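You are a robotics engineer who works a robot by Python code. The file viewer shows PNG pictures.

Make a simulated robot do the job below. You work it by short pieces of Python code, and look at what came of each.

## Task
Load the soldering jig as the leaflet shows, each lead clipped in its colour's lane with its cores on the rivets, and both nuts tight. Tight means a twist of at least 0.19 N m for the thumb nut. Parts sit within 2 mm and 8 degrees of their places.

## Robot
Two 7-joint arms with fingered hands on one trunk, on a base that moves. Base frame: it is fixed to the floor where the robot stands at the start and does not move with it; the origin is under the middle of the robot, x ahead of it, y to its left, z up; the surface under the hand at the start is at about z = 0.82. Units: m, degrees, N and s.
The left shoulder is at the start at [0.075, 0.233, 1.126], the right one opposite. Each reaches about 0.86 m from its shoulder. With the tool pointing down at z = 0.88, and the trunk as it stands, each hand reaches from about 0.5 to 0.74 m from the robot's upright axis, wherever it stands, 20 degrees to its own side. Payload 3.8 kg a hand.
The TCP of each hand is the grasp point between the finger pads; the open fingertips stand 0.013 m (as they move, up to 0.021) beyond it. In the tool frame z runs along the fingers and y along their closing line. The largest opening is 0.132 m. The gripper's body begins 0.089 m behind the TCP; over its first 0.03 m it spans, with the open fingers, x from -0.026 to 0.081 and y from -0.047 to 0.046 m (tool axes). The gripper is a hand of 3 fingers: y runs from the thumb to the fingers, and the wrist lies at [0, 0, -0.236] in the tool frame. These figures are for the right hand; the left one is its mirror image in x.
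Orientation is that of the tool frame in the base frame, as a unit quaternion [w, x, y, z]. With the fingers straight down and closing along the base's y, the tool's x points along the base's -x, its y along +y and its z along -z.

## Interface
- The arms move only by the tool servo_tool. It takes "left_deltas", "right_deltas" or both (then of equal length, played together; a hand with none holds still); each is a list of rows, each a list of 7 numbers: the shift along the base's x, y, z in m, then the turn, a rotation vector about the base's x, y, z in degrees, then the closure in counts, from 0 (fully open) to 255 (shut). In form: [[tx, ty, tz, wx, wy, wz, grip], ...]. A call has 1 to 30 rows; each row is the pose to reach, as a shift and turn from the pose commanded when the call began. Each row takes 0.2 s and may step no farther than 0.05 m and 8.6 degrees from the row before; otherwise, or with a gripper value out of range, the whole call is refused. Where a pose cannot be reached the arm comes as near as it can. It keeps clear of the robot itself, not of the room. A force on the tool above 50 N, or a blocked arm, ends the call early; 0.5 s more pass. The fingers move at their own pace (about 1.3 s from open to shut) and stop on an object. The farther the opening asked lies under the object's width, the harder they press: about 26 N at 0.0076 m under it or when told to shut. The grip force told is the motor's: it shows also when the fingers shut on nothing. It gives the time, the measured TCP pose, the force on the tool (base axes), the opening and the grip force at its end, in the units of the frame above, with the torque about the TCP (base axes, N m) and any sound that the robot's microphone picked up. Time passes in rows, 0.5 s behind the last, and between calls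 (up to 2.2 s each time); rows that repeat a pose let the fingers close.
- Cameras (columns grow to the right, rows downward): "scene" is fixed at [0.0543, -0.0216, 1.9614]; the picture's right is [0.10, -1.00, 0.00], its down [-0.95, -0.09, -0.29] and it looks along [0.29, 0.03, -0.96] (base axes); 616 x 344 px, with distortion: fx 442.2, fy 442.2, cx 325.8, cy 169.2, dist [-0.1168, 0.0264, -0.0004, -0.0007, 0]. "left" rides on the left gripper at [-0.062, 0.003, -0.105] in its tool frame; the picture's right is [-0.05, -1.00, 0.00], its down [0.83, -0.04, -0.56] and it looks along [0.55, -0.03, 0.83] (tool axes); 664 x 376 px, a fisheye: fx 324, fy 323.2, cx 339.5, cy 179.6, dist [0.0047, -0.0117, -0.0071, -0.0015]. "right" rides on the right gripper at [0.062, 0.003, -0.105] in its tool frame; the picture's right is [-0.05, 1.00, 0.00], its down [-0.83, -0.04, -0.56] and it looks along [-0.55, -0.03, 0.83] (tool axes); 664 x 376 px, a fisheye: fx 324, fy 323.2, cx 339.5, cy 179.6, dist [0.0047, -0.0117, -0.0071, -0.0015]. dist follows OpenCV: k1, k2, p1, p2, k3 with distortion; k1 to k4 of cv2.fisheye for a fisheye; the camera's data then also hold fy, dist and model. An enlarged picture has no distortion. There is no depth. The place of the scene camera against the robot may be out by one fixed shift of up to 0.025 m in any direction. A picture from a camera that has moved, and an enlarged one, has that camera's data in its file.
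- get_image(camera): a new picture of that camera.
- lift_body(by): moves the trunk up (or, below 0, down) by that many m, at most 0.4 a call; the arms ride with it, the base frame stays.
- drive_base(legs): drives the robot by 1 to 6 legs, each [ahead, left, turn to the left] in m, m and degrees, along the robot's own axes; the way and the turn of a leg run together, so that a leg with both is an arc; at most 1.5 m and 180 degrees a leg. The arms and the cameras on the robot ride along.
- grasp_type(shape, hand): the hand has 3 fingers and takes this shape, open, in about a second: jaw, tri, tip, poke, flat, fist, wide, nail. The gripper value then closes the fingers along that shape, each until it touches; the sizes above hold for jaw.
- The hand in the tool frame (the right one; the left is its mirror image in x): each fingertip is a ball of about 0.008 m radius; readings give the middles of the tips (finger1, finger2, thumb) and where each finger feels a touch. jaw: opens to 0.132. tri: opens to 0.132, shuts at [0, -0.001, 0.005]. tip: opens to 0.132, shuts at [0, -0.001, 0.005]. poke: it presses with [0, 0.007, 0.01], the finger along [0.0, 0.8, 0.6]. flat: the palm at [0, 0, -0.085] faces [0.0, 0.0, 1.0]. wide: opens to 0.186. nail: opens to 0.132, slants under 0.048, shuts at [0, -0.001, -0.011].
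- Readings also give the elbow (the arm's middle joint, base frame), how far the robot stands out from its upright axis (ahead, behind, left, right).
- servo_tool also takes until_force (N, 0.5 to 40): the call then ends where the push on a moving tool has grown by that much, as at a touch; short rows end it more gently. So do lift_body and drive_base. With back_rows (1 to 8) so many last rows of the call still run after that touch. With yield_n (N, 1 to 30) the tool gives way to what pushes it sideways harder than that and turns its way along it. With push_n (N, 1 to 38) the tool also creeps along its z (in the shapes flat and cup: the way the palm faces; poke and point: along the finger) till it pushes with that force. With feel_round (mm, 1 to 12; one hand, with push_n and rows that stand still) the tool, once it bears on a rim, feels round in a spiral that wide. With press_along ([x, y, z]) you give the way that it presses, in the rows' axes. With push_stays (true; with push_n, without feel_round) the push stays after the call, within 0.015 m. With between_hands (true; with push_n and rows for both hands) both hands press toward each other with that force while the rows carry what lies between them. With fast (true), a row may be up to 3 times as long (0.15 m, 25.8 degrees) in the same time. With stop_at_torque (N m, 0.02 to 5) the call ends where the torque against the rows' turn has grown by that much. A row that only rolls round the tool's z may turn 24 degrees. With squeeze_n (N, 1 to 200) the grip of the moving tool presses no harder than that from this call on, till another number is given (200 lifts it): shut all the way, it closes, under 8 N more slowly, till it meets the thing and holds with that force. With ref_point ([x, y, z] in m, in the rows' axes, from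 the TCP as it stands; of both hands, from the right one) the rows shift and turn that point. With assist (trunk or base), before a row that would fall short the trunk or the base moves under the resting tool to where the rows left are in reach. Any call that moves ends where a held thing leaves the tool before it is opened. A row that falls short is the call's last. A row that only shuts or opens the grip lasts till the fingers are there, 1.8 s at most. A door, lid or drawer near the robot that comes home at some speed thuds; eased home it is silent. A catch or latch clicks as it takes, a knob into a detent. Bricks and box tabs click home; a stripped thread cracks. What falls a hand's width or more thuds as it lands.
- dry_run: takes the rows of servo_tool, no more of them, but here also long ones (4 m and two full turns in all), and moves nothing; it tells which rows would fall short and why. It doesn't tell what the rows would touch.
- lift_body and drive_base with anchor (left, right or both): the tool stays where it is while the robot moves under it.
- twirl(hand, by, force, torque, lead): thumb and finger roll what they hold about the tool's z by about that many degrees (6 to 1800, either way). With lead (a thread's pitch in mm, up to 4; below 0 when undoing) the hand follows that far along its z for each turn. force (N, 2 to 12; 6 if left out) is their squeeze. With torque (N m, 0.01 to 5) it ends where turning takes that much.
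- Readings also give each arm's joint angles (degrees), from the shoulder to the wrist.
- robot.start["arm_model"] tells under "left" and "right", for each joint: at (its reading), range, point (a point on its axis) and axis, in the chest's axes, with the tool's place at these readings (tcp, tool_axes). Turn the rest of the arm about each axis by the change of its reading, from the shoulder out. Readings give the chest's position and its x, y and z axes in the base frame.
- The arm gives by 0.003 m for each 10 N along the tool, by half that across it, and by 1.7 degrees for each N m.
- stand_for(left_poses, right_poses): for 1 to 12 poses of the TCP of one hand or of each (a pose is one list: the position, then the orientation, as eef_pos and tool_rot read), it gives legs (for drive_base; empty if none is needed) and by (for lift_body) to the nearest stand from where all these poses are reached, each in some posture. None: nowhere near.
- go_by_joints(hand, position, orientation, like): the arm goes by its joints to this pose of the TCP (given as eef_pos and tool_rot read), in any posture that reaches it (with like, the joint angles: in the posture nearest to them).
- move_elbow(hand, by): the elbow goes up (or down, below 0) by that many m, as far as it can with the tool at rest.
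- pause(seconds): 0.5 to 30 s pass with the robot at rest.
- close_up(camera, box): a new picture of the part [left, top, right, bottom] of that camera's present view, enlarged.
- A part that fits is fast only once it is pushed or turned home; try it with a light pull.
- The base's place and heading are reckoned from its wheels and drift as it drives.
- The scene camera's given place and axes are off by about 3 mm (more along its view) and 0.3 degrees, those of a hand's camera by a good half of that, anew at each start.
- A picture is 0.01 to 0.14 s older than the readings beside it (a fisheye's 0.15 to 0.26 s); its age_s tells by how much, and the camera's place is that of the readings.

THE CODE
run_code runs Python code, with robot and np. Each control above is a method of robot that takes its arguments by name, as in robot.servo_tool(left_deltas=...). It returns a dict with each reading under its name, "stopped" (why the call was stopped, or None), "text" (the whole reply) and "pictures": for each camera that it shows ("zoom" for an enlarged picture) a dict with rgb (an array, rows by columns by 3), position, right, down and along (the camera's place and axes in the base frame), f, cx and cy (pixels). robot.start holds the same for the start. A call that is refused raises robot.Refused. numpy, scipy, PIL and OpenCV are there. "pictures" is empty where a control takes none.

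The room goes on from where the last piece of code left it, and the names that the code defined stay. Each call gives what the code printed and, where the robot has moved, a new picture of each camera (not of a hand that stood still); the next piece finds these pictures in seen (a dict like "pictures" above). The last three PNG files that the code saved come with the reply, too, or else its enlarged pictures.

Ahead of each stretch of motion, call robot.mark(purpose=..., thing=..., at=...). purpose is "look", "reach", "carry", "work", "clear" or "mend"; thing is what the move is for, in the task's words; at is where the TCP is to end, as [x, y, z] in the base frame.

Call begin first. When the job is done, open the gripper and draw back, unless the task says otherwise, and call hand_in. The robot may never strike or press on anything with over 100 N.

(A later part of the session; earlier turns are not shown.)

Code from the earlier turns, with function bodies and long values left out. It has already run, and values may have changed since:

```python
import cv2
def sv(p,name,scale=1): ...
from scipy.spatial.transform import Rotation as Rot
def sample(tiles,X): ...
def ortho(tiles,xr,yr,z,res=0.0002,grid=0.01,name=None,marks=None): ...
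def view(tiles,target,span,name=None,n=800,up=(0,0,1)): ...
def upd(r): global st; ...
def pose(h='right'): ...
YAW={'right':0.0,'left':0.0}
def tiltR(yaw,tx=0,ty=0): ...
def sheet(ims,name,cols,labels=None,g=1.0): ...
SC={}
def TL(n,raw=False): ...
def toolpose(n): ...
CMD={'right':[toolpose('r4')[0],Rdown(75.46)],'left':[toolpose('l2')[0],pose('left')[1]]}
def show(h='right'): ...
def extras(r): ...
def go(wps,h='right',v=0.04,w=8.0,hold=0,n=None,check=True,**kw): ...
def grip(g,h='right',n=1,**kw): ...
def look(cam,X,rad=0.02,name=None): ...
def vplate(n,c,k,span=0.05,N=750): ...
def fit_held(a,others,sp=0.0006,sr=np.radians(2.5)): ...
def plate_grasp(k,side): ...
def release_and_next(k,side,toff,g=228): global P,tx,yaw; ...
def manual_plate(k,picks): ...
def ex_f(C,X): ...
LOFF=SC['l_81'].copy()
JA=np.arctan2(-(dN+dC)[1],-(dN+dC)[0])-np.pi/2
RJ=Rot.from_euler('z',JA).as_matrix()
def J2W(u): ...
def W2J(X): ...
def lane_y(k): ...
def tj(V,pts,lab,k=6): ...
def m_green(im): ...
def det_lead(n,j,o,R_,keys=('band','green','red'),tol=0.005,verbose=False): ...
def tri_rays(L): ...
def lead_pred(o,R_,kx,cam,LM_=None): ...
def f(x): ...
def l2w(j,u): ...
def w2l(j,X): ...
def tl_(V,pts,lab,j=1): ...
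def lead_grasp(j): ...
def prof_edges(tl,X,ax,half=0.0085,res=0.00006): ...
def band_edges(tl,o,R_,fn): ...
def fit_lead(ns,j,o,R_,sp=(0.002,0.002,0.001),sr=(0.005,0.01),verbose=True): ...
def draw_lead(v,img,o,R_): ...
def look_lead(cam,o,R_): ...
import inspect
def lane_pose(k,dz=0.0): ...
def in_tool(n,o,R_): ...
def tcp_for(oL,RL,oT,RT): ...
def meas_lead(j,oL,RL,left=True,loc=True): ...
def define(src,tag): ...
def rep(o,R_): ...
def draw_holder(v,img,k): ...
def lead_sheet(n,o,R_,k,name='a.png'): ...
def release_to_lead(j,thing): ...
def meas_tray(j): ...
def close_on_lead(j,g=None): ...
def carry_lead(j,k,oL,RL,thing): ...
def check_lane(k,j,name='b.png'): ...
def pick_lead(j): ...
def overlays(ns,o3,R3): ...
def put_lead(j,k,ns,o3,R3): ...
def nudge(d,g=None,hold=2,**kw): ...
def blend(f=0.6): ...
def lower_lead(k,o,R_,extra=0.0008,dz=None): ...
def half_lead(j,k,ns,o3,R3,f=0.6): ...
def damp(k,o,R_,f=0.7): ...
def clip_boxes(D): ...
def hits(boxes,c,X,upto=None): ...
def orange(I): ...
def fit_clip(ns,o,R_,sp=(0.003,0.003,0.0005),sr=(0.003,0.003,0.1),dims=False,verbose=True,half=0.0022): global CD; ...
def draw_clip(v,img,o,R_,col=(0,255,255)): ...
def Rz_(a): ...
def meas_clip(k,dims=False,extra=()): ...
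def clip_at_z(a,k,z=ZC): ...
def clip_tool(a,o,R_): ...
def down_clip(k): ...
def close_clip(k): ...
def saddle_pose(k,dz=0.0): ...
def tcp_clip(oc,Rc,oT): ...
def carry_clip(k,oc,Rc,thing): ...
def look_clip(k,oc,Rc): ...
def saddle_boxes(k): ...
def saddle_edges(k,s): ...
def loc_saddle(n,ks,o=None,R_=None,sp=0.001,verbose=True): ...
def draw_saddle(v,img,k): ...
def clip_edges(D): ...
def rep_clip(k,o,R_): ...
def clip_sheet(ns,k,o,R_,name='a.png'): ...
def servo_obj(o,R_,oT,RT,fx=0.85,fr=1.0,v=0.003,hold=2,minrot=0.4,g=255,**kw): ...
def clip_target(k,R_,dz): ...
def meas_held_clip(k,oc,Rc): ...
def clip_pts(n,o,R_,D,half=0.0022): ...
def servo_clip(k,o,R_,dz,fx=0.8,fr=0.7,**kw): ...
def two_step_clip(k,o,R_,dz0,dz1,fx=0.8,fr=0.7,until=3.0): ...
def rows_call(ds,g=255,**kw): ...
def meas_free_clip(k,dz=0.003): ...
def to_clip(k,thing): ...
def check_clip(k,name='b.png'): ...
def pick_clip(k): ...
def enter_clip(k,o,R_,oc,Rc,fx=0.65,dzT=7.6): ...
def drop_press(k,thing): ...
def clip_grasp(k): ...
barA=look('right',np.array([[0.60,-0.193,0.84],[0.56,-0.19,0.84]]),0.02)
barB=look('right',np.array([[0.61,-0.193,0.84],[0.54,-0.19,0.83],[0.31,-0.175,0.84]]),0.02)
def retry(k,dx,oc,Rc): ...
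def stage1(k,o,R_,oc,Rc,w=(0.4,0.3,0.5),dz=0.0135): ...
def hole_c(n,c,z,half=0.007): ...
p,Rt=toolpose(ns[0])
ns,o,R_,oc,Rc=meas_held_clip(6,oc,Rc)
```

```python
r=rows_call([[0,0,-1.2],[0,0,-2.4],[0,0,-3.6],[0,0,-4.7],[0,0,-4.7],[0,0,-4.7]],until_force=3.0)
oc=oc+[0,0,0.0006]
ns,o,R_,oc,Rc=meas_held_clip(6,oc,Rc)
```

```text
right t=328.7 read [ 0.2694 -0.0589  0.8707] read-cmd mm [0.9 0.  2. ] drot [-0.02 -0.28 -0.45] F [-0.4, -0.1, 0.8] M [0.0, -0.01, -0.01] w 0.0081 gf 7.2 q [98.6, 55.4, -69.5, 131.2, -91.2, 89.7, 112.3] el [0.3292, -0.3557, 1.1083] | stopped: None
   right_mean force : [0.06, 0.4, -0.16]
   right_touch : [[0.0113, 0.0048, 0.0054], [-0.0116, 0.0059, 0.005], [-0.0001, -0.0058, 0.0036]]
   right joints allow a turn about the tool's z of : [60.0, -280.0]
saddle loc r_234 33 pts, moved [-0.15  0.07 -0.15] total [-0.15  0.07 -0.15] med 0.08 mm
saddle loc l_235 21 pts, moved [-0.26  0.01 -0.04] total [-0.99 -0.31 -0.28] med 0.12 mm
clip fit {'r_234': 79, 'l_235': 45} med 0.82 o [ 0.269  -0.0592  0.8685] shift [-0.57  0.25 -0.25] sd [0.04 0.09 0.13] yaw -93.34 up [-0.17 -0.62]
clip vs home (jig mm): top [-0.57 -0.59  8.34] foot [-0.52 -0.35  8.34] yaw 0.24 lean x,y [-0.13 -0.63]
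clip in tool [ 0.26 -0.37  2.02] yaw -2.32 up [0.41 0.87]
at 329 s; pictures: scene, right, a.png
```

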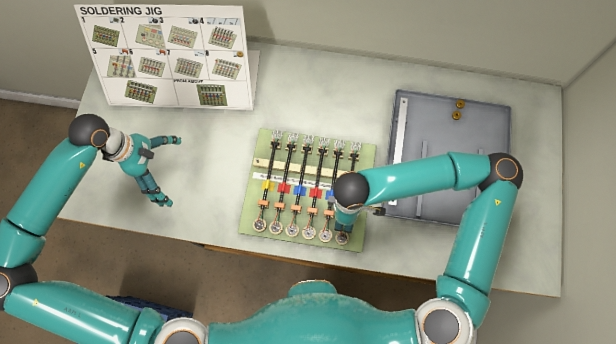

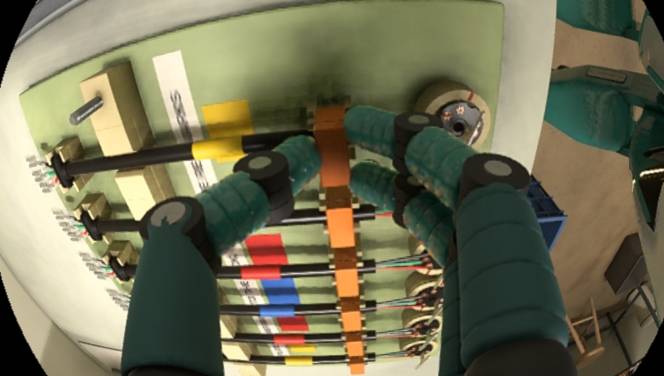

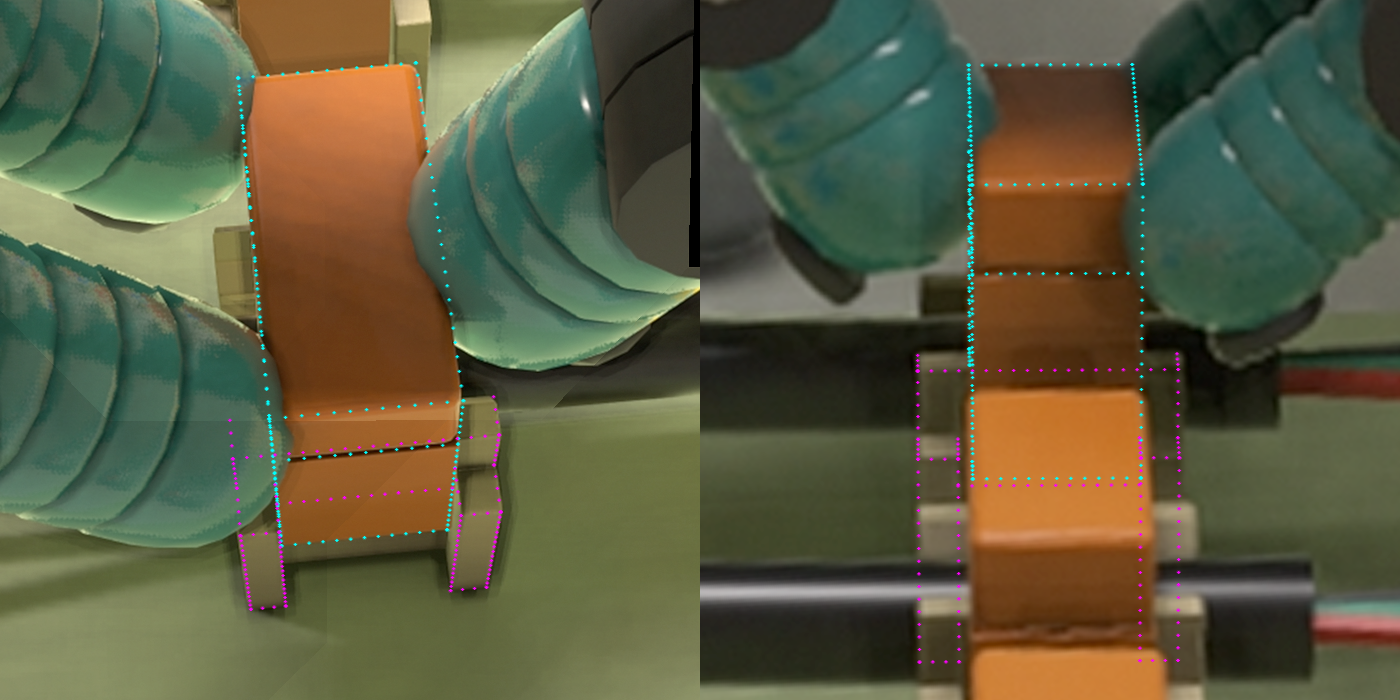

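```python
r=drop_press(6,'sixth clip'); print(r.get('heard'))
print(TL(barB)[0]['position'],TL(barA)[0]['position'])
ims=[np.array(ortho(TL(n),(0.575,0.625),(-0.215,-0.17),0.845,res=0.0001,grid=0.005)) for n in (barA,barB,'s1')]
sheet(ims,'b.png',3,g=1.2)
sv(view(TL(barB),[0.56,-0.192,0.835],0.13,n=1200)['rgb'][350:850],'c.png')
```

```text
right t=329.7 read [ 0.2694 -0.059   0.8708] read-cmd mm [ 0.9 -0.1  2.1] drot [-0.02 -0.28 -0.45] F [0.2, -0.3, -0.8] M [0.03, 0.0, 0.02] w 0.0152 gf 0.0 q [98.6, 55.4, -69.5, 131.2, -91.2, 89.7, 112.3] el [0.3292, -0.3557, 1.1083] | stopped: None
   right_mean force : [0.01, -0.09, -0.1]
   right joints allow a turn about the tool's z of : [60.0, -280.0]
   tips [[0.0122, 0.0156, 0.0061], [-0.0111, 0.0158, 0.0045], [0.0003, -0.0171, 0.0038]]
saddle loc r_236 31 pts, moved [ 0.04  0.76 -2.29] total [ 0.04  0.76 -2.29] med 0.04 mm
saddle loc l_237 20 pts, moved [-0.19  0.01 -0.07] total [-0.92 -0.31 -0.31] med 0.12 mm
clip fit {'r_236': 66, 'l_237': 78} med 0.51 o [ 0.2692 -0.0592  0.8605] shift [-0.42 -0.51  0.27] sd [0.03 0.09 0.13] yaw 86.06 up [-0.27 -0.19]
clip vs home (jig mm): top [-0.38 -0.54  0.27] foot [-0.29 -0.46  0.27] yaw -0.36 lean x,y [-0.25 -0.2 ]
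clip in tool [ 0.82 -0.5   8.05] yaw -1.72 up [-0.01  1.  ]
right t=331.8 read [ 0.2694 -0.0596  0.878 ] read-cmd mm [ 0.3 -0.4  0.8] drot [-0.01 -0.32 -0.23] F [0.7, 0.2, 0.3] M [0.03, 0.03, 0.01] w 0.0 gf 7.2 q [99.5, 55.7, -68.9, 131.8, -90.6, 90.2, 110.9] el [0.3293, -0.3554, 1.1122] | stopped: None
   right joints allow a turn about the tool's z of : [60.0, -280.0]
right t=333.9 read [ 0.2724 -0.0596  0.8739] read-cmd mm [ 3.3 -0.4 12.7] drot [-0.01 -0.32 -0.23] F [-0.1, -0.4, 1.7] M [-0.02, 0.02, 0.01] w 0.0 gf 5.0 q [99.0, 55.4, -69.1, 131.5, -91.3, 90.2, 110.7] el [0.3284, -0.352, 1.1119] | stopped: stopped in row 8 (right hand): the force on the tool changed by as much as was asked; the commanded pose now lies on the row's line, as far along as the tool got
   right joints allow a turn about the tool's z of : [60.0, -280.0]
   heard : snap
   stopped in row 8 (right hand) : the force on the tool changed by as much as was asked; the commanded pose now lies on the row's line, as far along as the tool got
snap
[ 0.5772 -0.3265  0.9793] [ 0.5456 -0.2503  0.9792]
at 334 s; pictures: scene, right, a.png, b.png, c.png
```

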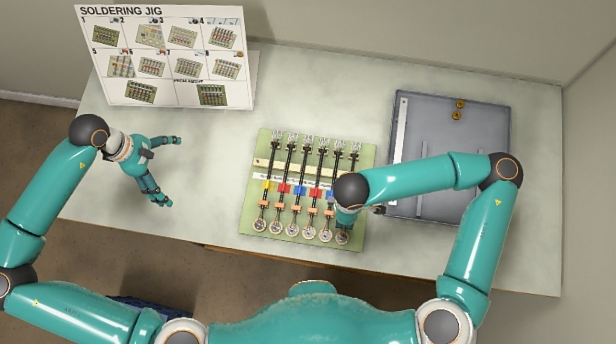

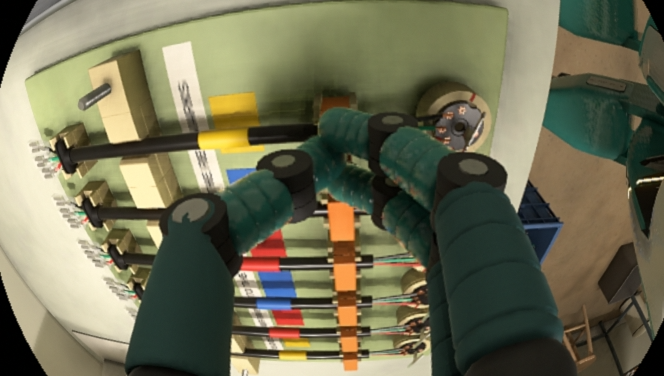

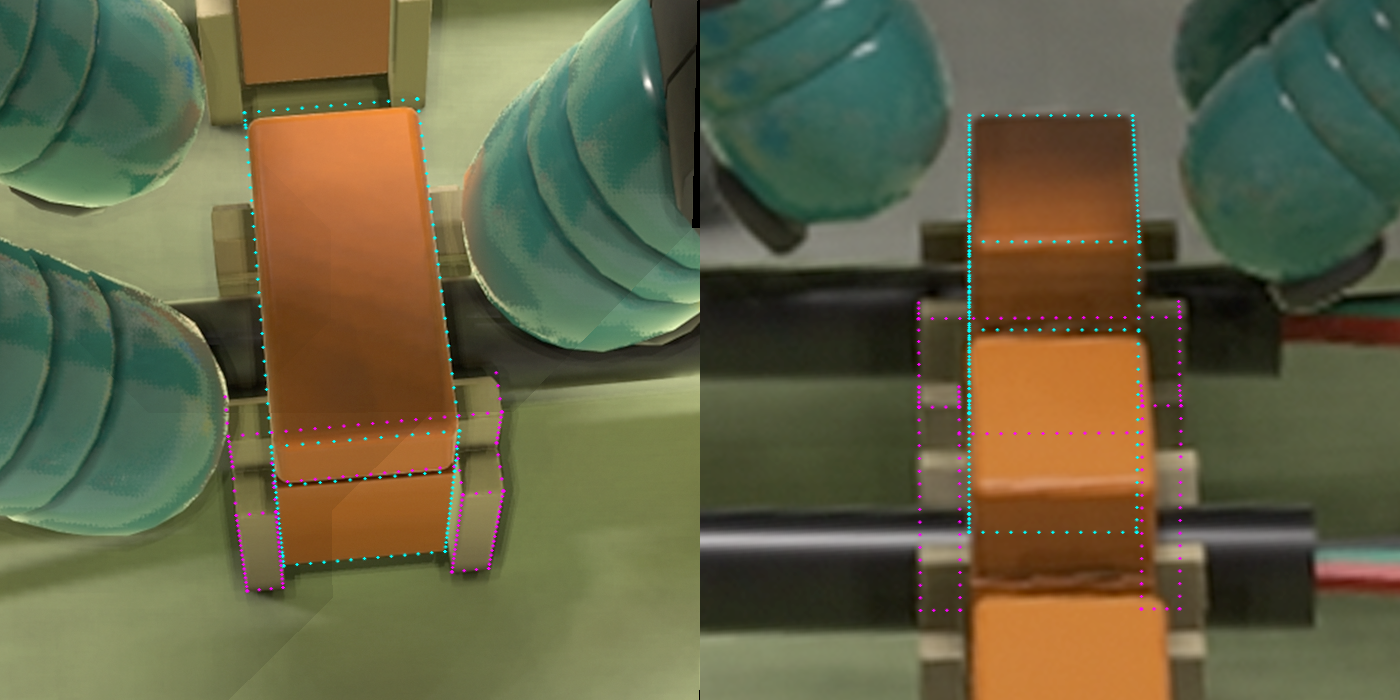

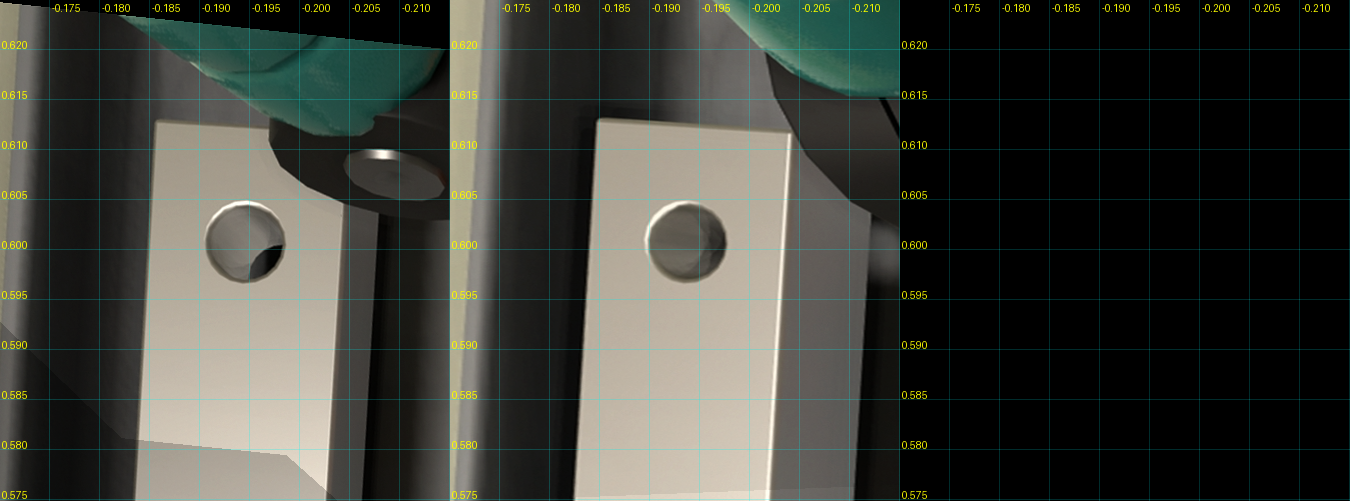

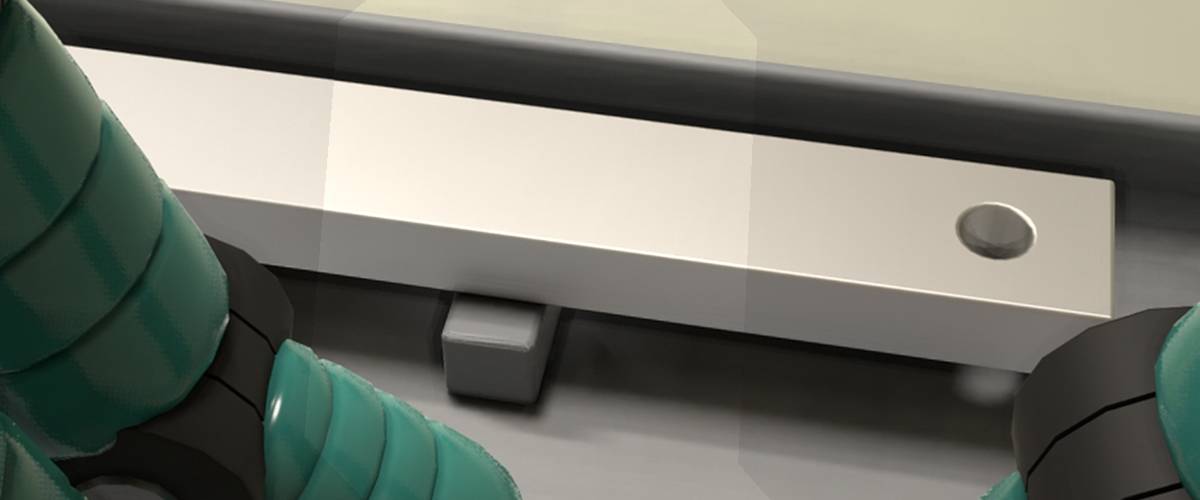

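```python
sb=look('scene',np.array([[0.61,-0.19,0.84],[0.31,-0.17,0.84]]),0.03); lb=look('left',np.array([[0.61,-0.19,0.84],[0.31,-0.17,0.84]]),0.025); SC[lb]=LOFF.copy()
BH=np.array([[0.3215,-0.1772],[0.6007,-0.1947]]); bax=np.r_[(BH[1]-BH[0])/np.linalg.norm(BH[1]-BH[0]),0]; bn=np.cross([0,0,1],bax); bc=np.r_[BH.mean(0),0.845]
def strip(n,z,u0,u1,v0=-0.02,v1=0.035,res=0.0001):
    U,V=np.meshgrid(np.arange(u1,u0,-res),np.arange(v1,v0,-res),indexing='ij'); X=bc+np.outer(U.ravel(),bax)+np.outer(V.ravel(),bn); X[:,2]=z
    img=np.ascontiguousarray(sample(TL(n),X).reshape(*U.shape,3).clip(0,255).astype(np.uint8))
    for v in np.arange(-0.02,0.036,0.005):
        c=int(round((v1-v)/res)); cv2.line(img,(c,0),(c,8),(255,255,0),1); cv2.putText(img,'%d'%round(v*1e3),(c+2,20),0,0.4,(255,255,0),1)
    cv2.putText(img,'%s z=%.3f'%(n,z),(200,40),0,0.5,(255,0,255),1); return img
ims=[strip(n,z,0.125,0.155) for z in (0.841,0.845) for n in (sb,barA,barB)]
ims+=[strip(n,z,0.125,0.155) for z in (0.841,0.845) for n in (lb,)]+[strip('s0',0.843,-0.015,0.015)]
sheet(ims,'a.png',3,g=0.8); print([(n,((TL(n)[0]['position']-bc)@bn/(TL(n)[0]['position'][2]-0.843)).round(3)) for n in (sb,barA,barB,lb)])
```

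```text
[('s_238', np.float64(0.119)), ('r_178', np.float64(-0.432)), ('r_193', np.float64(-0.976)), ('l_239', np.float64(2.872))]
at 334 s; pictures: a.png
```

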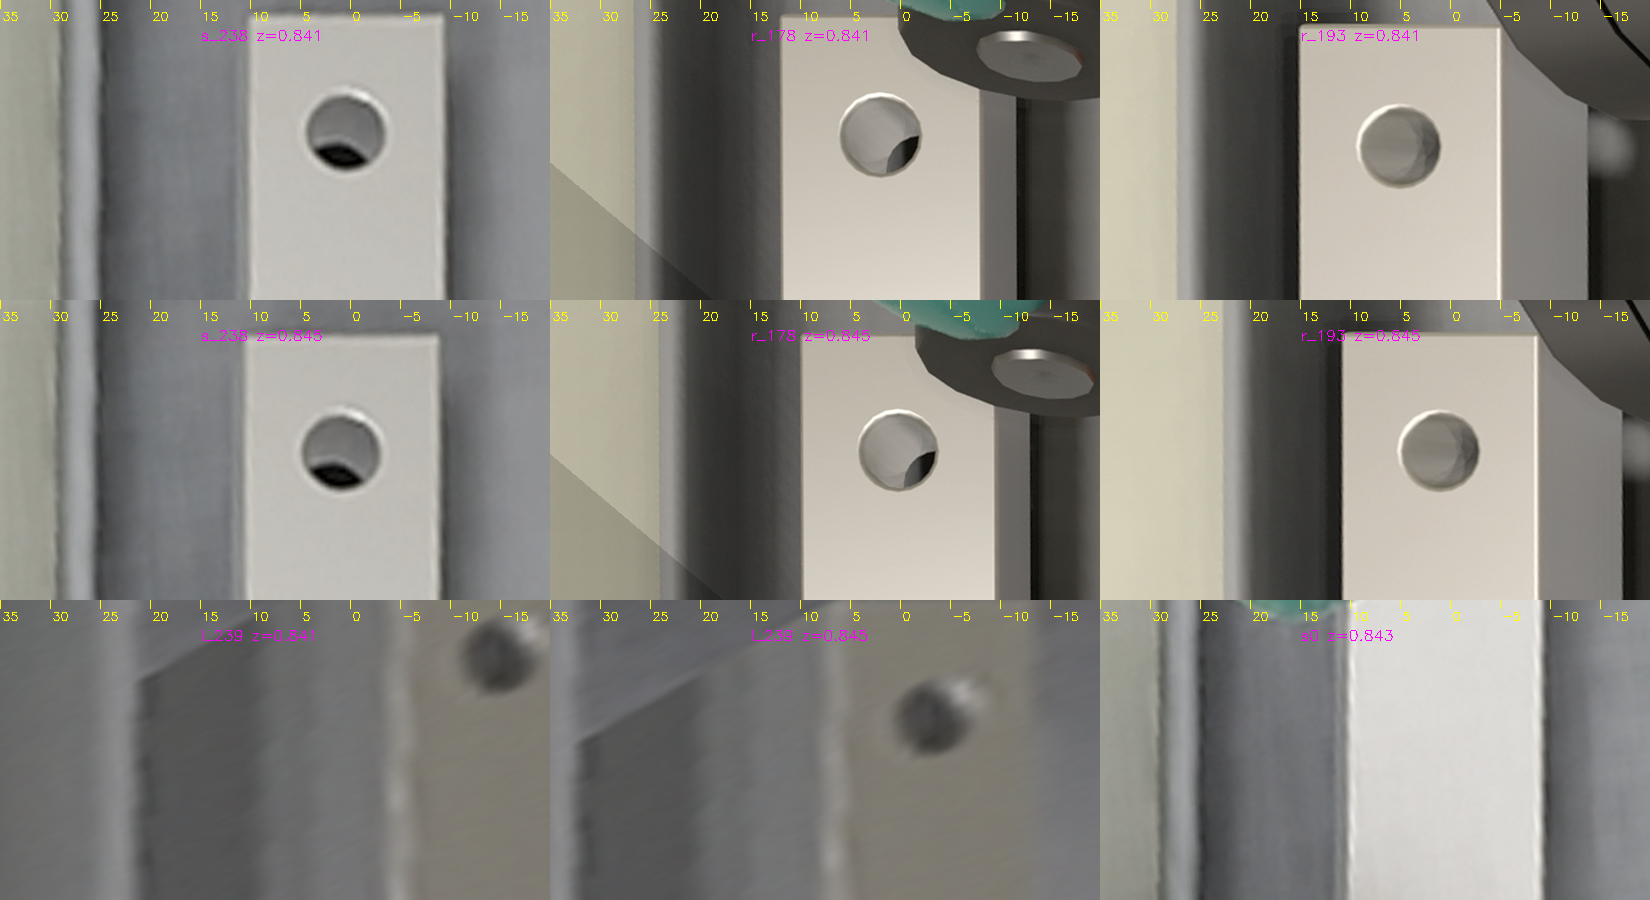

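```python
BC=bc+bax*(-0.0003)+bn*0.0003; BC[2]=0.8462; yawB=np.degrees(np.arctan2(bax[1],bax[0]))+180; GB=208
p0=CMD['right'][0].copy(); p0[:2]+=[0.0012,0]; p0[2]-=0.0005; CMD['right'][0]=p0.copy(); y0=YAW['right']
H=BC-bn*0.003+[0,0,0.028]
robot.mark(purpose='reach',thing='bar',at=[float(x) for x in BC-bn*0.005])
r=go([(p0+[0,0,0.014],y0,255),(p0+[0.012,-0.012,0.028],y0+8,255),(np.array([0.37,-0.135,0.908]),132,GB),(H+[-0.012,0.005,0.016],yawB-5,GB),(H,yawB,GB)],hold=4)
print(r['right_fingertips'])
hb=look('right',np.array([BC+bax*u+bn*v for u in (-0.14,0,0.06) for v in (-0.02,0.03)]),0.012)
ims=[strip(hb,z,-0.03,0.07) for z in (0.8462,0.841)]; sheet(ims,'a.png',2,g=0.8)
p,Rt=toolpose(hb); print('tool u,v,z',((p-bc)@bax*1e3).round(2),((p-bc)@bn*1e3).round(2),p[2]); check_clip(6)
```

```text
right t=337.6 read [ 0.4591 -0.19    0.8742] read-cmd mm [-1.5 -1.4  0. ] drot [ 0.22 -0.35 -0.15] F [0.0, -0.6, -0.2] M [0.01, 0.0, 0.01] w 0.0235 gf 0.2 q [91.2, 70.4, -63.8, 100.6, -89.7, 89.2, -26.4] el [0.2871, -0.4341, 1.1142] | stopped: None
   right_mean force : [0.05, 0.1, 0.12]
   right joints allow a turn about the tool's z of : [190.0, -140.0]
[[0.0121, 0.0197, 0.0048], [-0.0122, 0.0202, 0.0052], [0.0002, -0.0215, 0.004]]
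tool u,v,z -2.23 -4.27 0.8747119861999176
at 338 s; pictures: scene, right, a.png, b.png
```

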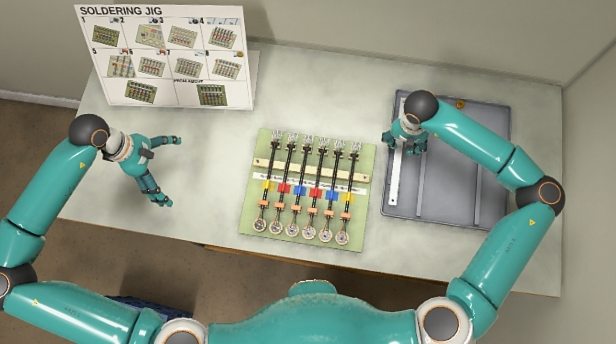

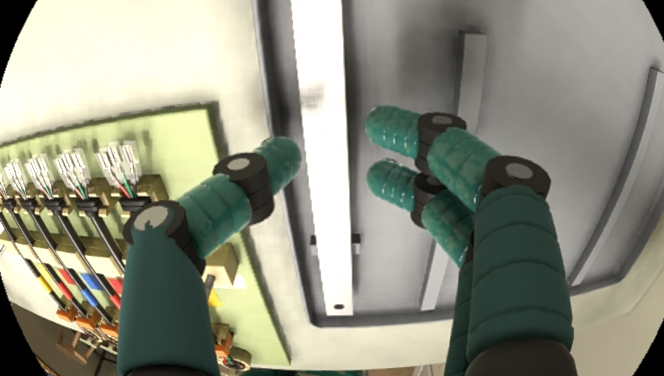

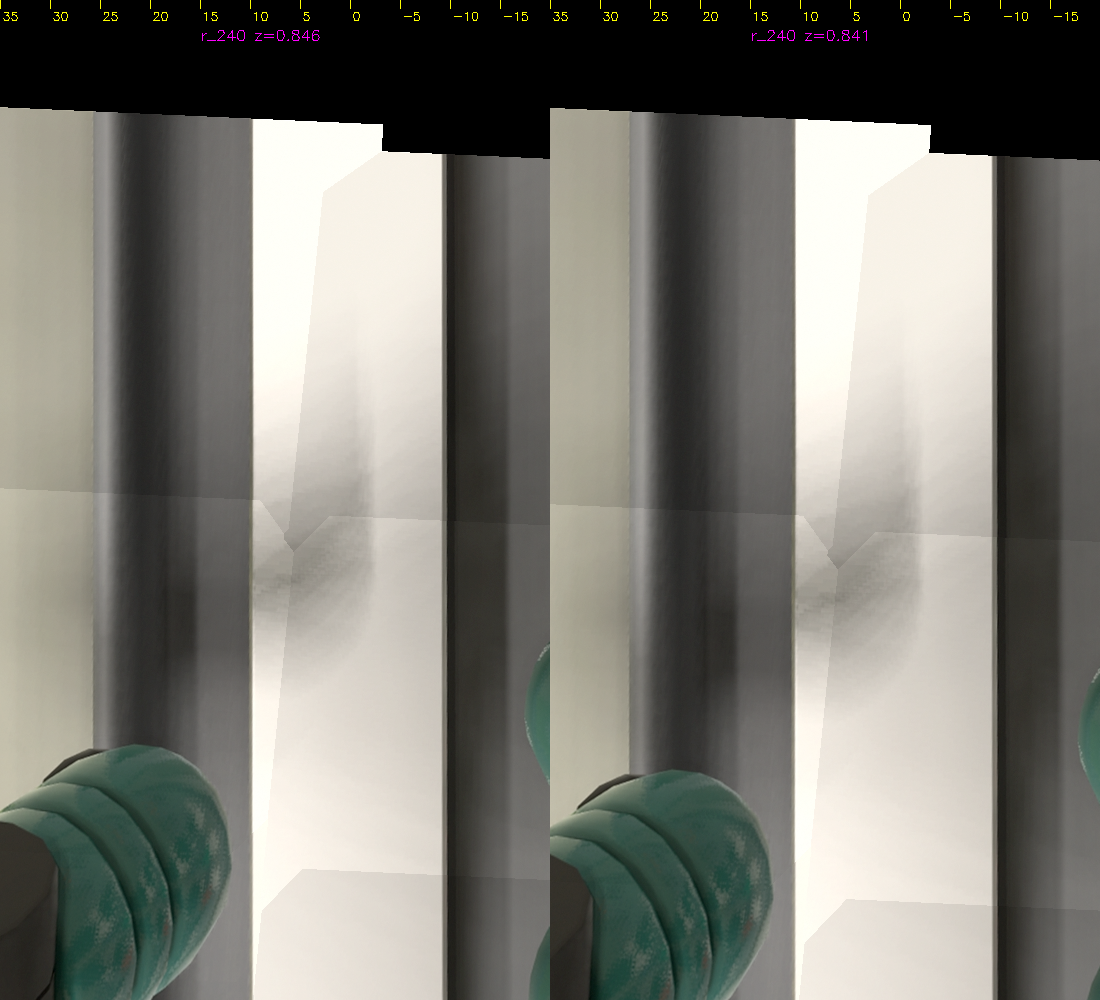

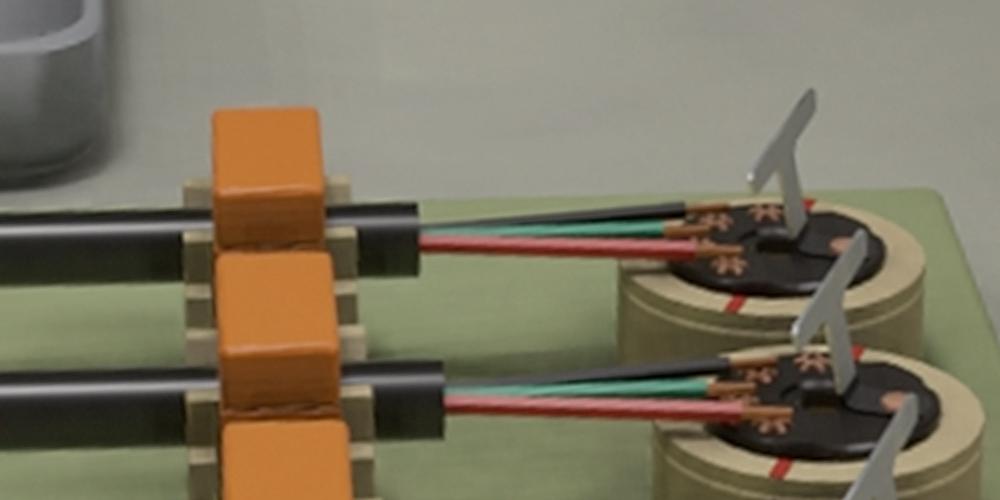

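```python
def bar_state(name='a.png',z=0.8462):
    n=look('right',np.array([BC+bax*u+bn*v for u in (-0.15,0,0.06) for v in (-0.025,0.03)]),0.012)
    p,Rt=toolpose(n); print('tool u,v,z',((p-bc)@bax*1e3).round(2),((p-bc)@bn*1e3).round(2),p[2].round(4))
    sheet([strip(n,z,-0.03,0.06,v0=-0.025),strip(n,z,-0.16,-0.07,v0=-0.025)],name,2,g=1.0); return n
P1=CMD['right'][0]+bax*0.0012+bn*0.0008; P1[2]=0.8518
r=go([(P1,yawB,GB)],v=0.004,hold=1,until_force=4.0)
hb=bar_state()
```

```text
right t=339.4 read [ 0.463  -0.1881  0.8519] read-cmd mm [ 1.1 -0.2  0.1] drot [ 0.22 -0.35 -0.15] F [-0.3, 0.5, -0.6] M [-0.02, 0.01, -0.01] w 0.0235 gf 0.1 q [89.3, 69.1, -64.7, 99.6, -91.6, 87.1, -26.7] el [0.2888, -0.4325, 1.1058] | stopped: None
   right joints allow a turn about the tool's z of : [200.0, -140.0]
tool u,v,z 0.97 -1.59 0.852
at 339 s; pictures: scene, right, a.png
```

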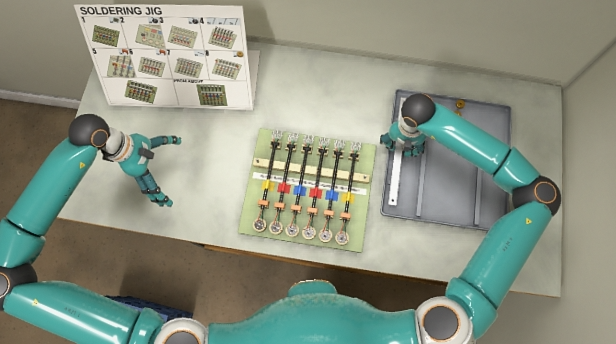

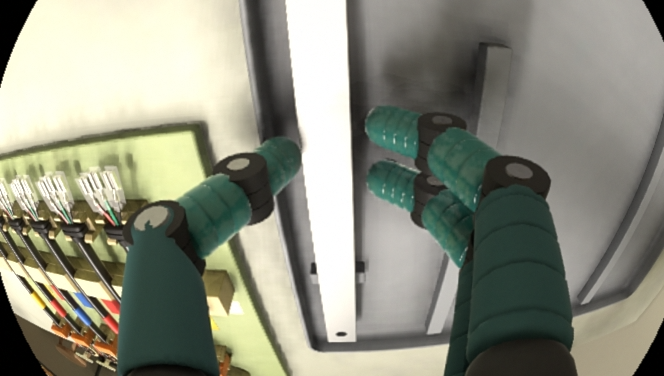

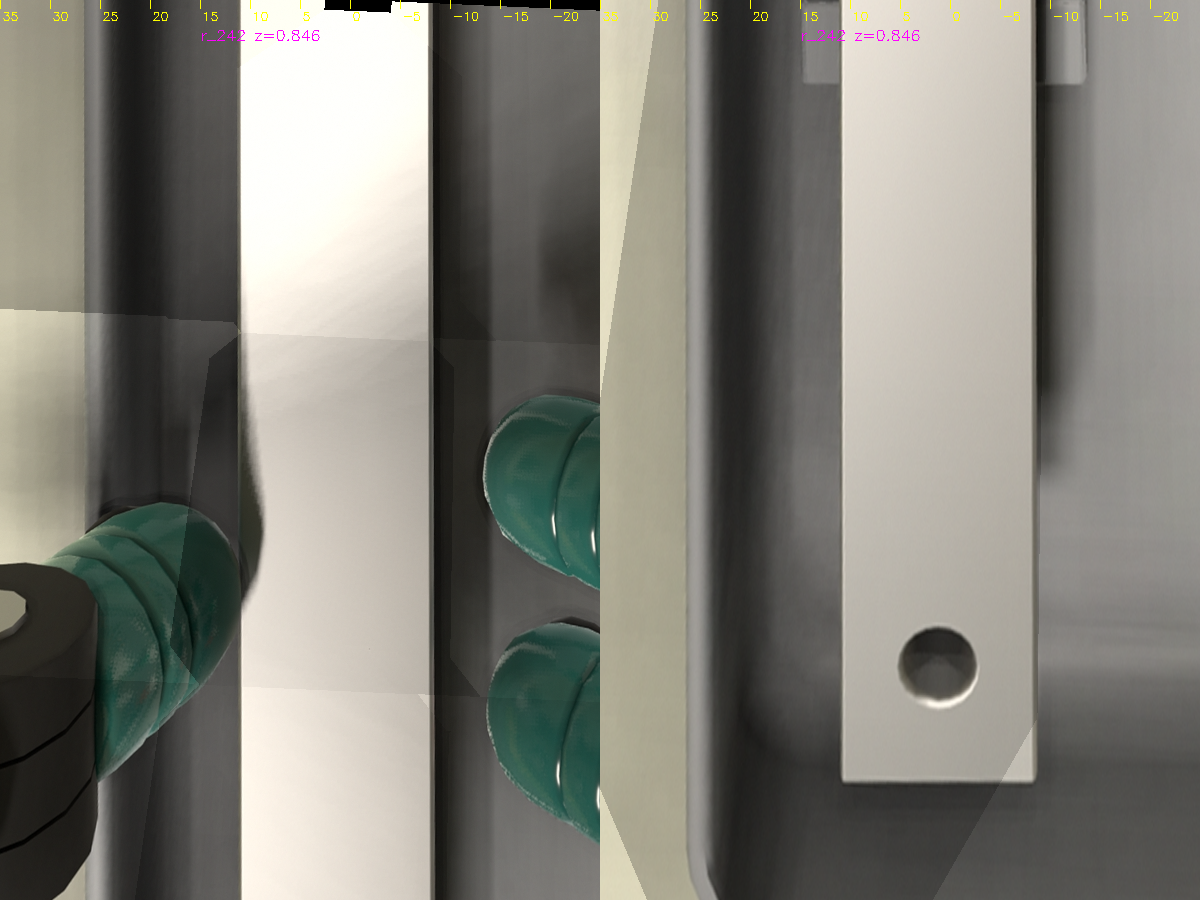

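```python
ds=[(-0.3,-1.3,-0.4),(-0.6,-2.4,-1.5),(-0.7,-3.1,-3.0),(-0.7,-3.3,-4.3),(-0.7,-3.3,-5.0),(-0.7,-3.3,-5.0)]
ds=[(bax*u+bn*v+np.array([0,0,z]))*1e-3 for u,v,z in ds]
r=upd(robot.servo_tool(right_deltas=[[*map(float,d),0,0,0,GB] for d in ds],until_force=8.0)); CMD['right'][0]=CMD['right'][0]+ds[-1]; show(); extras(r)
assert not r['stopped']
hb=bar_state('b.png')
r=grip(255,squeeze_n=18)
hb=bar_state()
```

```text
right t=340.8 read [ 0.4609 -0.1904  0.847 ] read-cmd mm [-0.1  0.8  0.2] drot [ 0.1  -0.35 -0.15] F [-0.1, -0.6, 1.7] M [0.04, 0.01, 0.0] w 0.0237 gf 0.1 q [88.6, 69.5, -64.8, 100.0, -91.9, 86.5, -26.8] el [0.2881, -0.4356, 1.1023] | stopped: None
   right_touch : [None, None, [-0.0004, -0.0232, 0.006]]
   right joints allow a turn about the tool's z of : [200.0, -140.0]
tool u,v,z -1.1 -5.15 0.8469
right t=341.9 read [ 0.4608 -0.1904  0.8466] read-cmd mm [-0.2  0.8 -0.2] drot [ 0.1  -0.35 -0.26] F [0.1, -0.4, -0.1] M [-0.03, 0.03, -0.01] w 0.0164 gf 18.2 q [88.6, 69.5, -64.8, 100.0, -92.0, 86.5, -26.8] el [0.289, -0.4334, 1.1021] | stopped: None
   right_mean force : [0.23, -0.51, 0.9]
   right_touch : [[0.0123, 0.0073, 0.0051], [-0.0114, 0.0066, 0.0056], [0.0, -0.0128, 0.0039]]
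   right joints allow a turn about the tool's z of : [200.0, -140.0]
   tips [[0.012, 0.0132, 0.0047], [-0.0122, 0.0134, 0.0057], [-0.0004, -0.0202, 0.0039]]
tool u,v,z -1.18 -5.16 0.8466
at 342 s; pictures: scene, right, b.png, a.png
```

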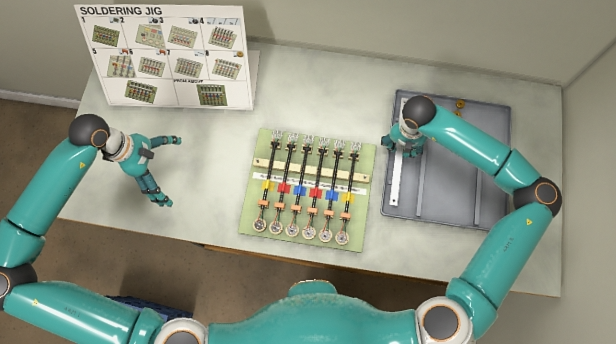

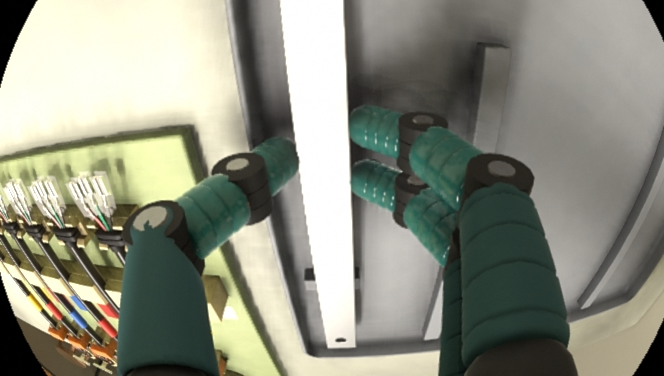

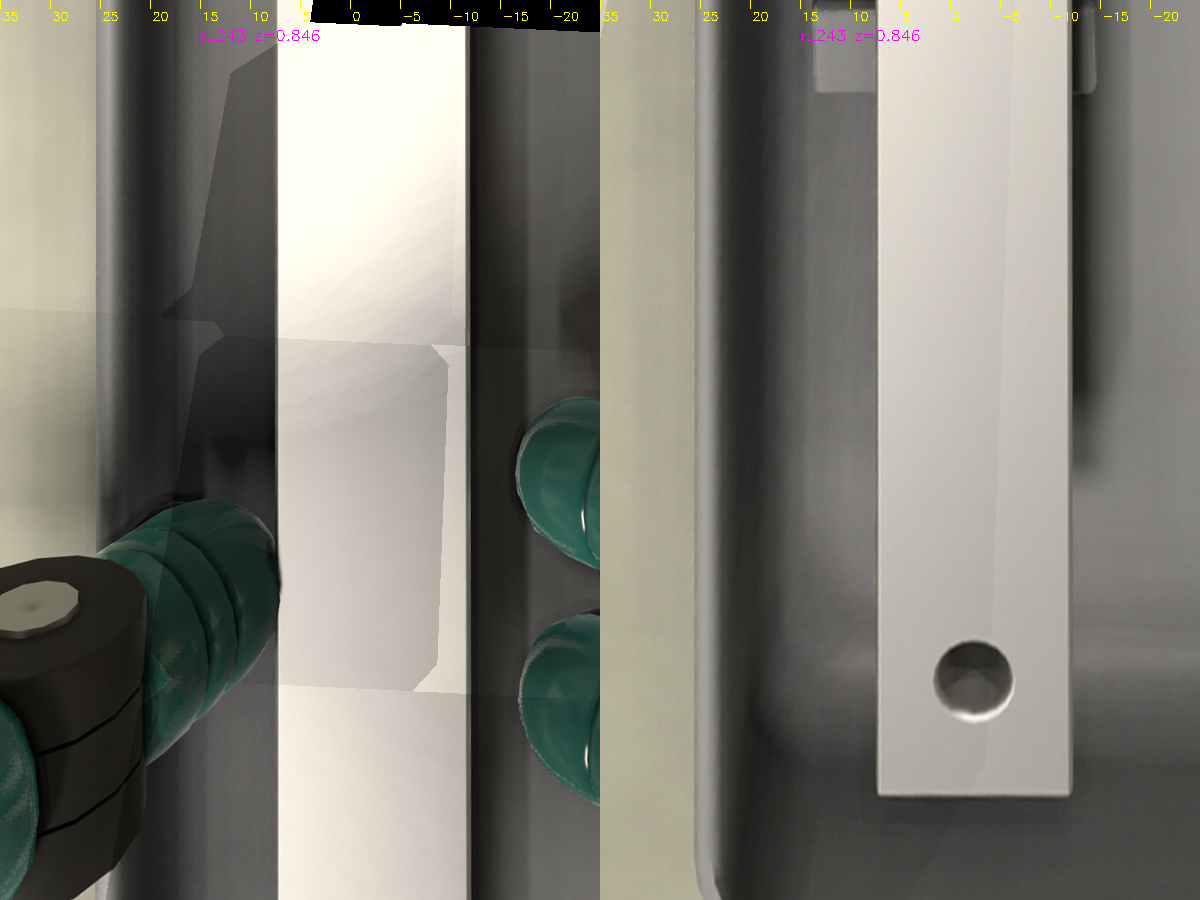

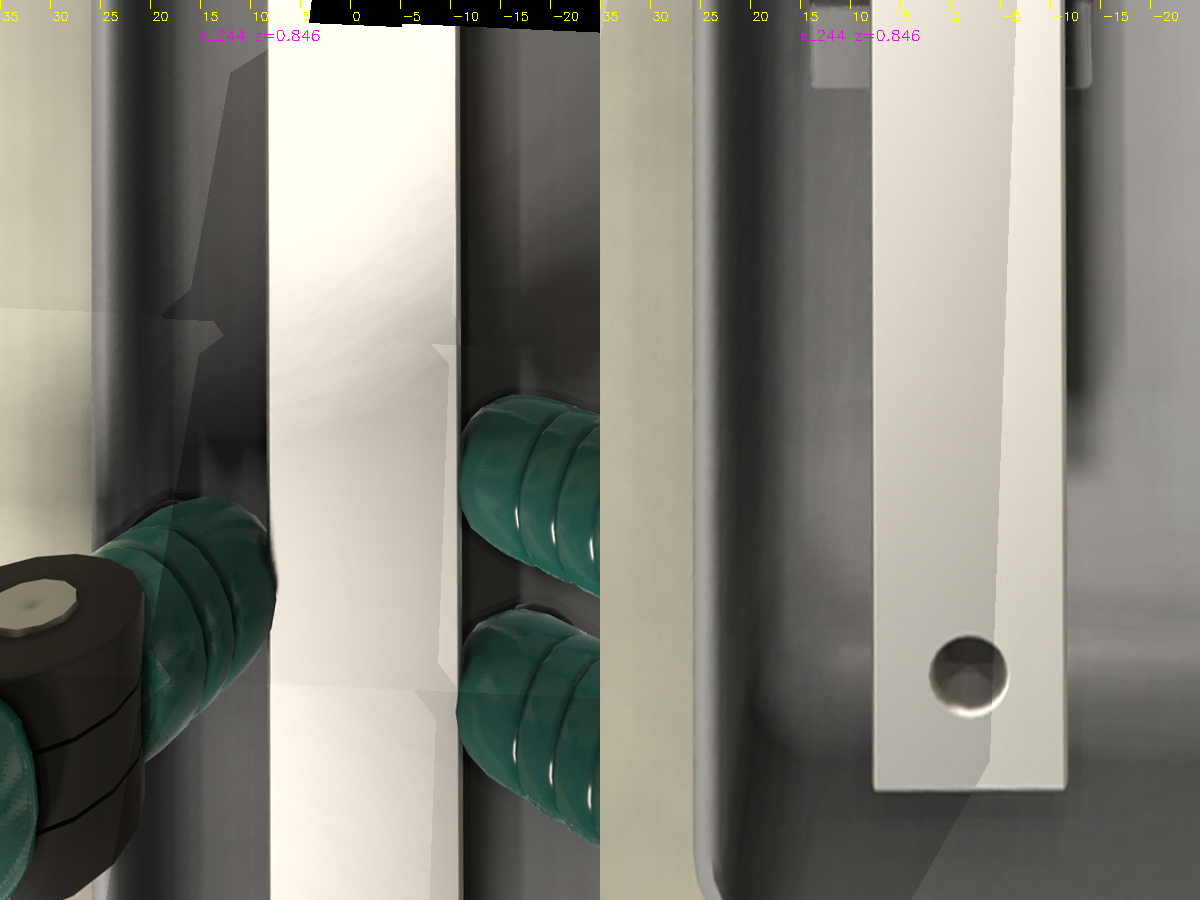

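```python
BT=J2W([0.055,0,0.0305])   # bar's top centre when home
robot.mark(purpose='carry',thing='bar',at=[float(x) for x in BT+[0,0,0.001]])
p0=CMD['right'][0].copy()
r=go([(p0+[0,0,0.01],yawB,255),(p0+[0,0,0.045],yawB,255)],v=0.012,hold=3)
p,Rt=pose('right'); ob=np.array([0.0009,-0.0034,0.0005])
c=p+Rt.apply(ob); ends=np.array([c+bax*0.15,c-bax*0.15])
lb=look('left',ends,0.02); SC[lb]=LOFF.copy(); sb=look('scene',ends,0.02); hb=look('right',np.array([c-bax*0.15,c+bax*0.06]),0.015)
def find_hole(n,X,half=0.012,res=0.00006):
    xs=np.arange(-half,half,res); XX,YY=np.meshgrid(X[0]+xs[::-1],X[1]+xs[::-1],indexing='ij')
    return np.ascontiguousarray(sample(TL(n),np.c_[XX.ravel(),YY.ravel(),np.full(XX.size,X[2])]).reshape(len(xs),len(xs),3).clip(0,255).astype(np.uint8))
ims=[]
for u in (0.14,-0.14):
    for n in (lb,sb,hb):
        im=find_hole(n,c+bax*u); cv2.circle(im,(200,200),int(0.0039/0.00006),(255,0,255),1); ims.append(im)
sheet(ims,'a.png',3)
```

```text
right t=343.6 read [ 0.4615 -0.191   0.8909] read-cmd mm [ 0.5  0.2 -0.9] drot [ 0.1  -0.35 -0.26] F [0.0, -0.1, -1.3] M [-0.03, -0.02, 0.01] w 0.016 gf 17.7 q [92.4, 70.9, -62.5, 100.4, -88.4, 91.2, -26.6] el [0.2868, -0.4363, 1.1184] | stopped: None
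   right_mean force : [-0.07, 0.14, -1.89]
   right_touch : [[0.0105, 0.0076, 0.0053], [-0.0121, 0.007, 0.0052], [-0.0004, -0.013, 0.0043]]
   right joints allow a turn about the tool's z of : [200.0, -140.0]
at 344 s; pictures: scene, right, a.png
```

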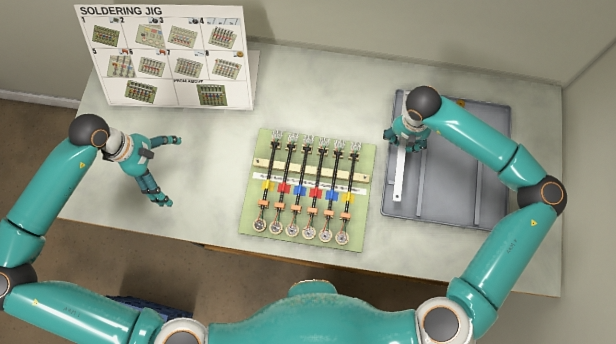

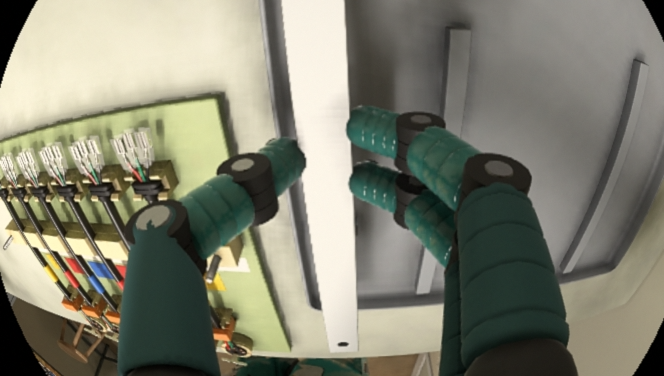

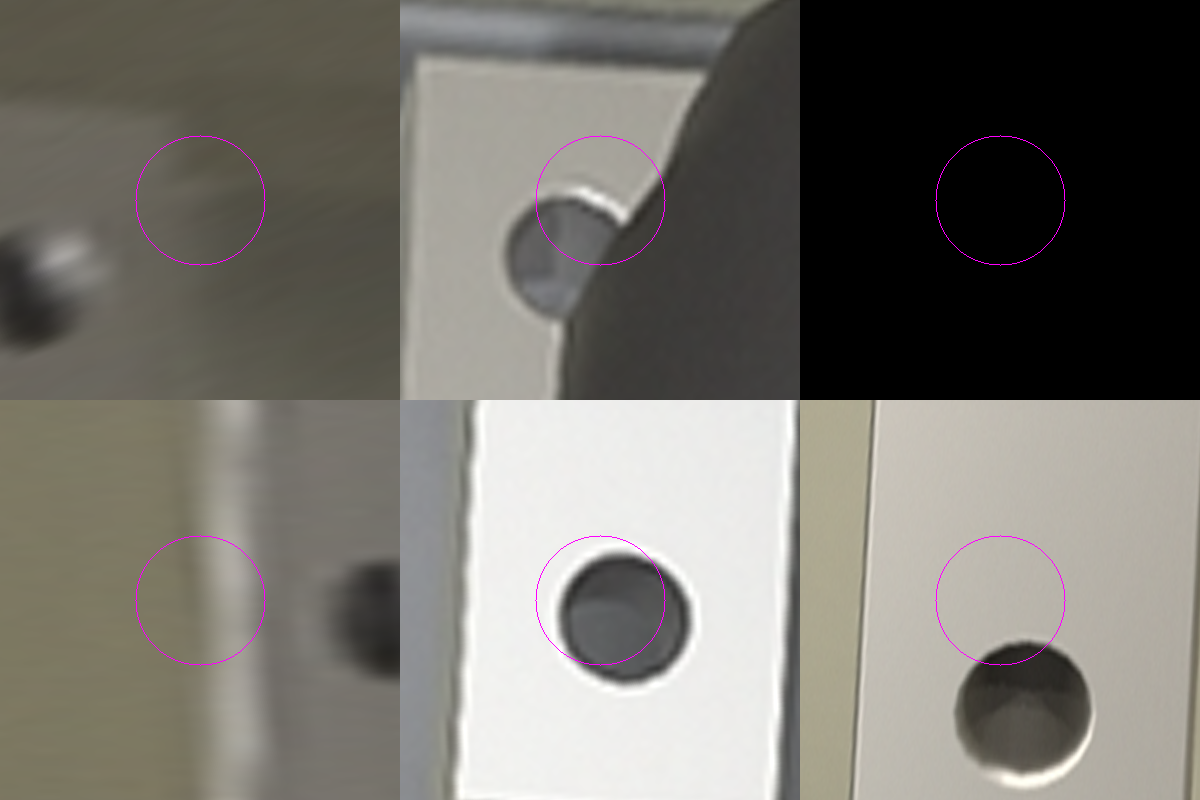

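```python
ob=np.array([-0.0009,-0.0033,0.0003]); yh=np.degrees(JA)+270-0.7
Ph=J2W([0.055,0,0.0585])-tiltR(yh,0,1.0).apply(ob); p0=CMD['right'][0].copy(); print(Ph)
mid=(p0+Ph)/2; mid[2]=0.908
r=go([(p0+(Ph-p0)*0.1+[0,0,0.011],yawB+7,255,0,0.3),(mid,(yawB+yh)/2,255,0,1.0),(Ph+(p0-Ph)*0.04+[0,0,0.011],yh-2,255,0,1.0),(Ph,yh,255,0,1.0)],w=6.5,hold=6)
STUD=[J2W([0.055,0.14,0.0415]),J2W([0.055,-0.14,0.0415])]
def bar_looks():
    p,Rt=pose('right'); c=p+Rt.apply(ob); H=[c+RJ[:,1]*0.14,c-RJ[:,1]*0.14]
    lb=look('left',np.array([*H,*STUD,STUD[0]-[0,0,0.02]]),0.018); SC[lb]=LOFF.copy()
    sb=look('scene',np.array([*H,*STUD]),0.02); hb=look('right',np.array([H[1],STUD[1]-[0,0,0.02],c+RJ[:,1]*0.06]),0.018); return lb,sb,hb,H
lb,sb,hb,H=bar_looks()
ims=[view(TL(n),(H[i]+STUD[i])/2-[0,0,0.008],0.06,n=500)['rgb'] for i in (0,1) for n in (lb,sb,hb)]; sheet(ims,'a.png',3)
```

```text
[0.3844 0.0402 0.8916]
right t=347.9 read [0.3843 0.0395 0.8921] read-cmd mm [-0.1 -0.7  0.5] drot [ 0.03 -0.19 -0.39] F [-0.4, 0.2, -2.1] M [0.02, 0.0, -0.04] w 0.016 gf 17.7 q [104.5, 39.2, -67.4, 96.6, -91.9, 93.9, -87.3] el [0.3473, -0.257, 1.1055] | stopped: None
   right_mean force : [-0.06, -0.14, -1.73]
   right_touch : [[0.0113, 0.0072, 0.0043], [-0.0118, 0.006, 0.0049], [-0.0002, -0.0136, 0.0044]]
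   right joints allow a turn about the tool's z of : [260.0, -80.0]
at 348 s; pictures: scene, right, a.png
```

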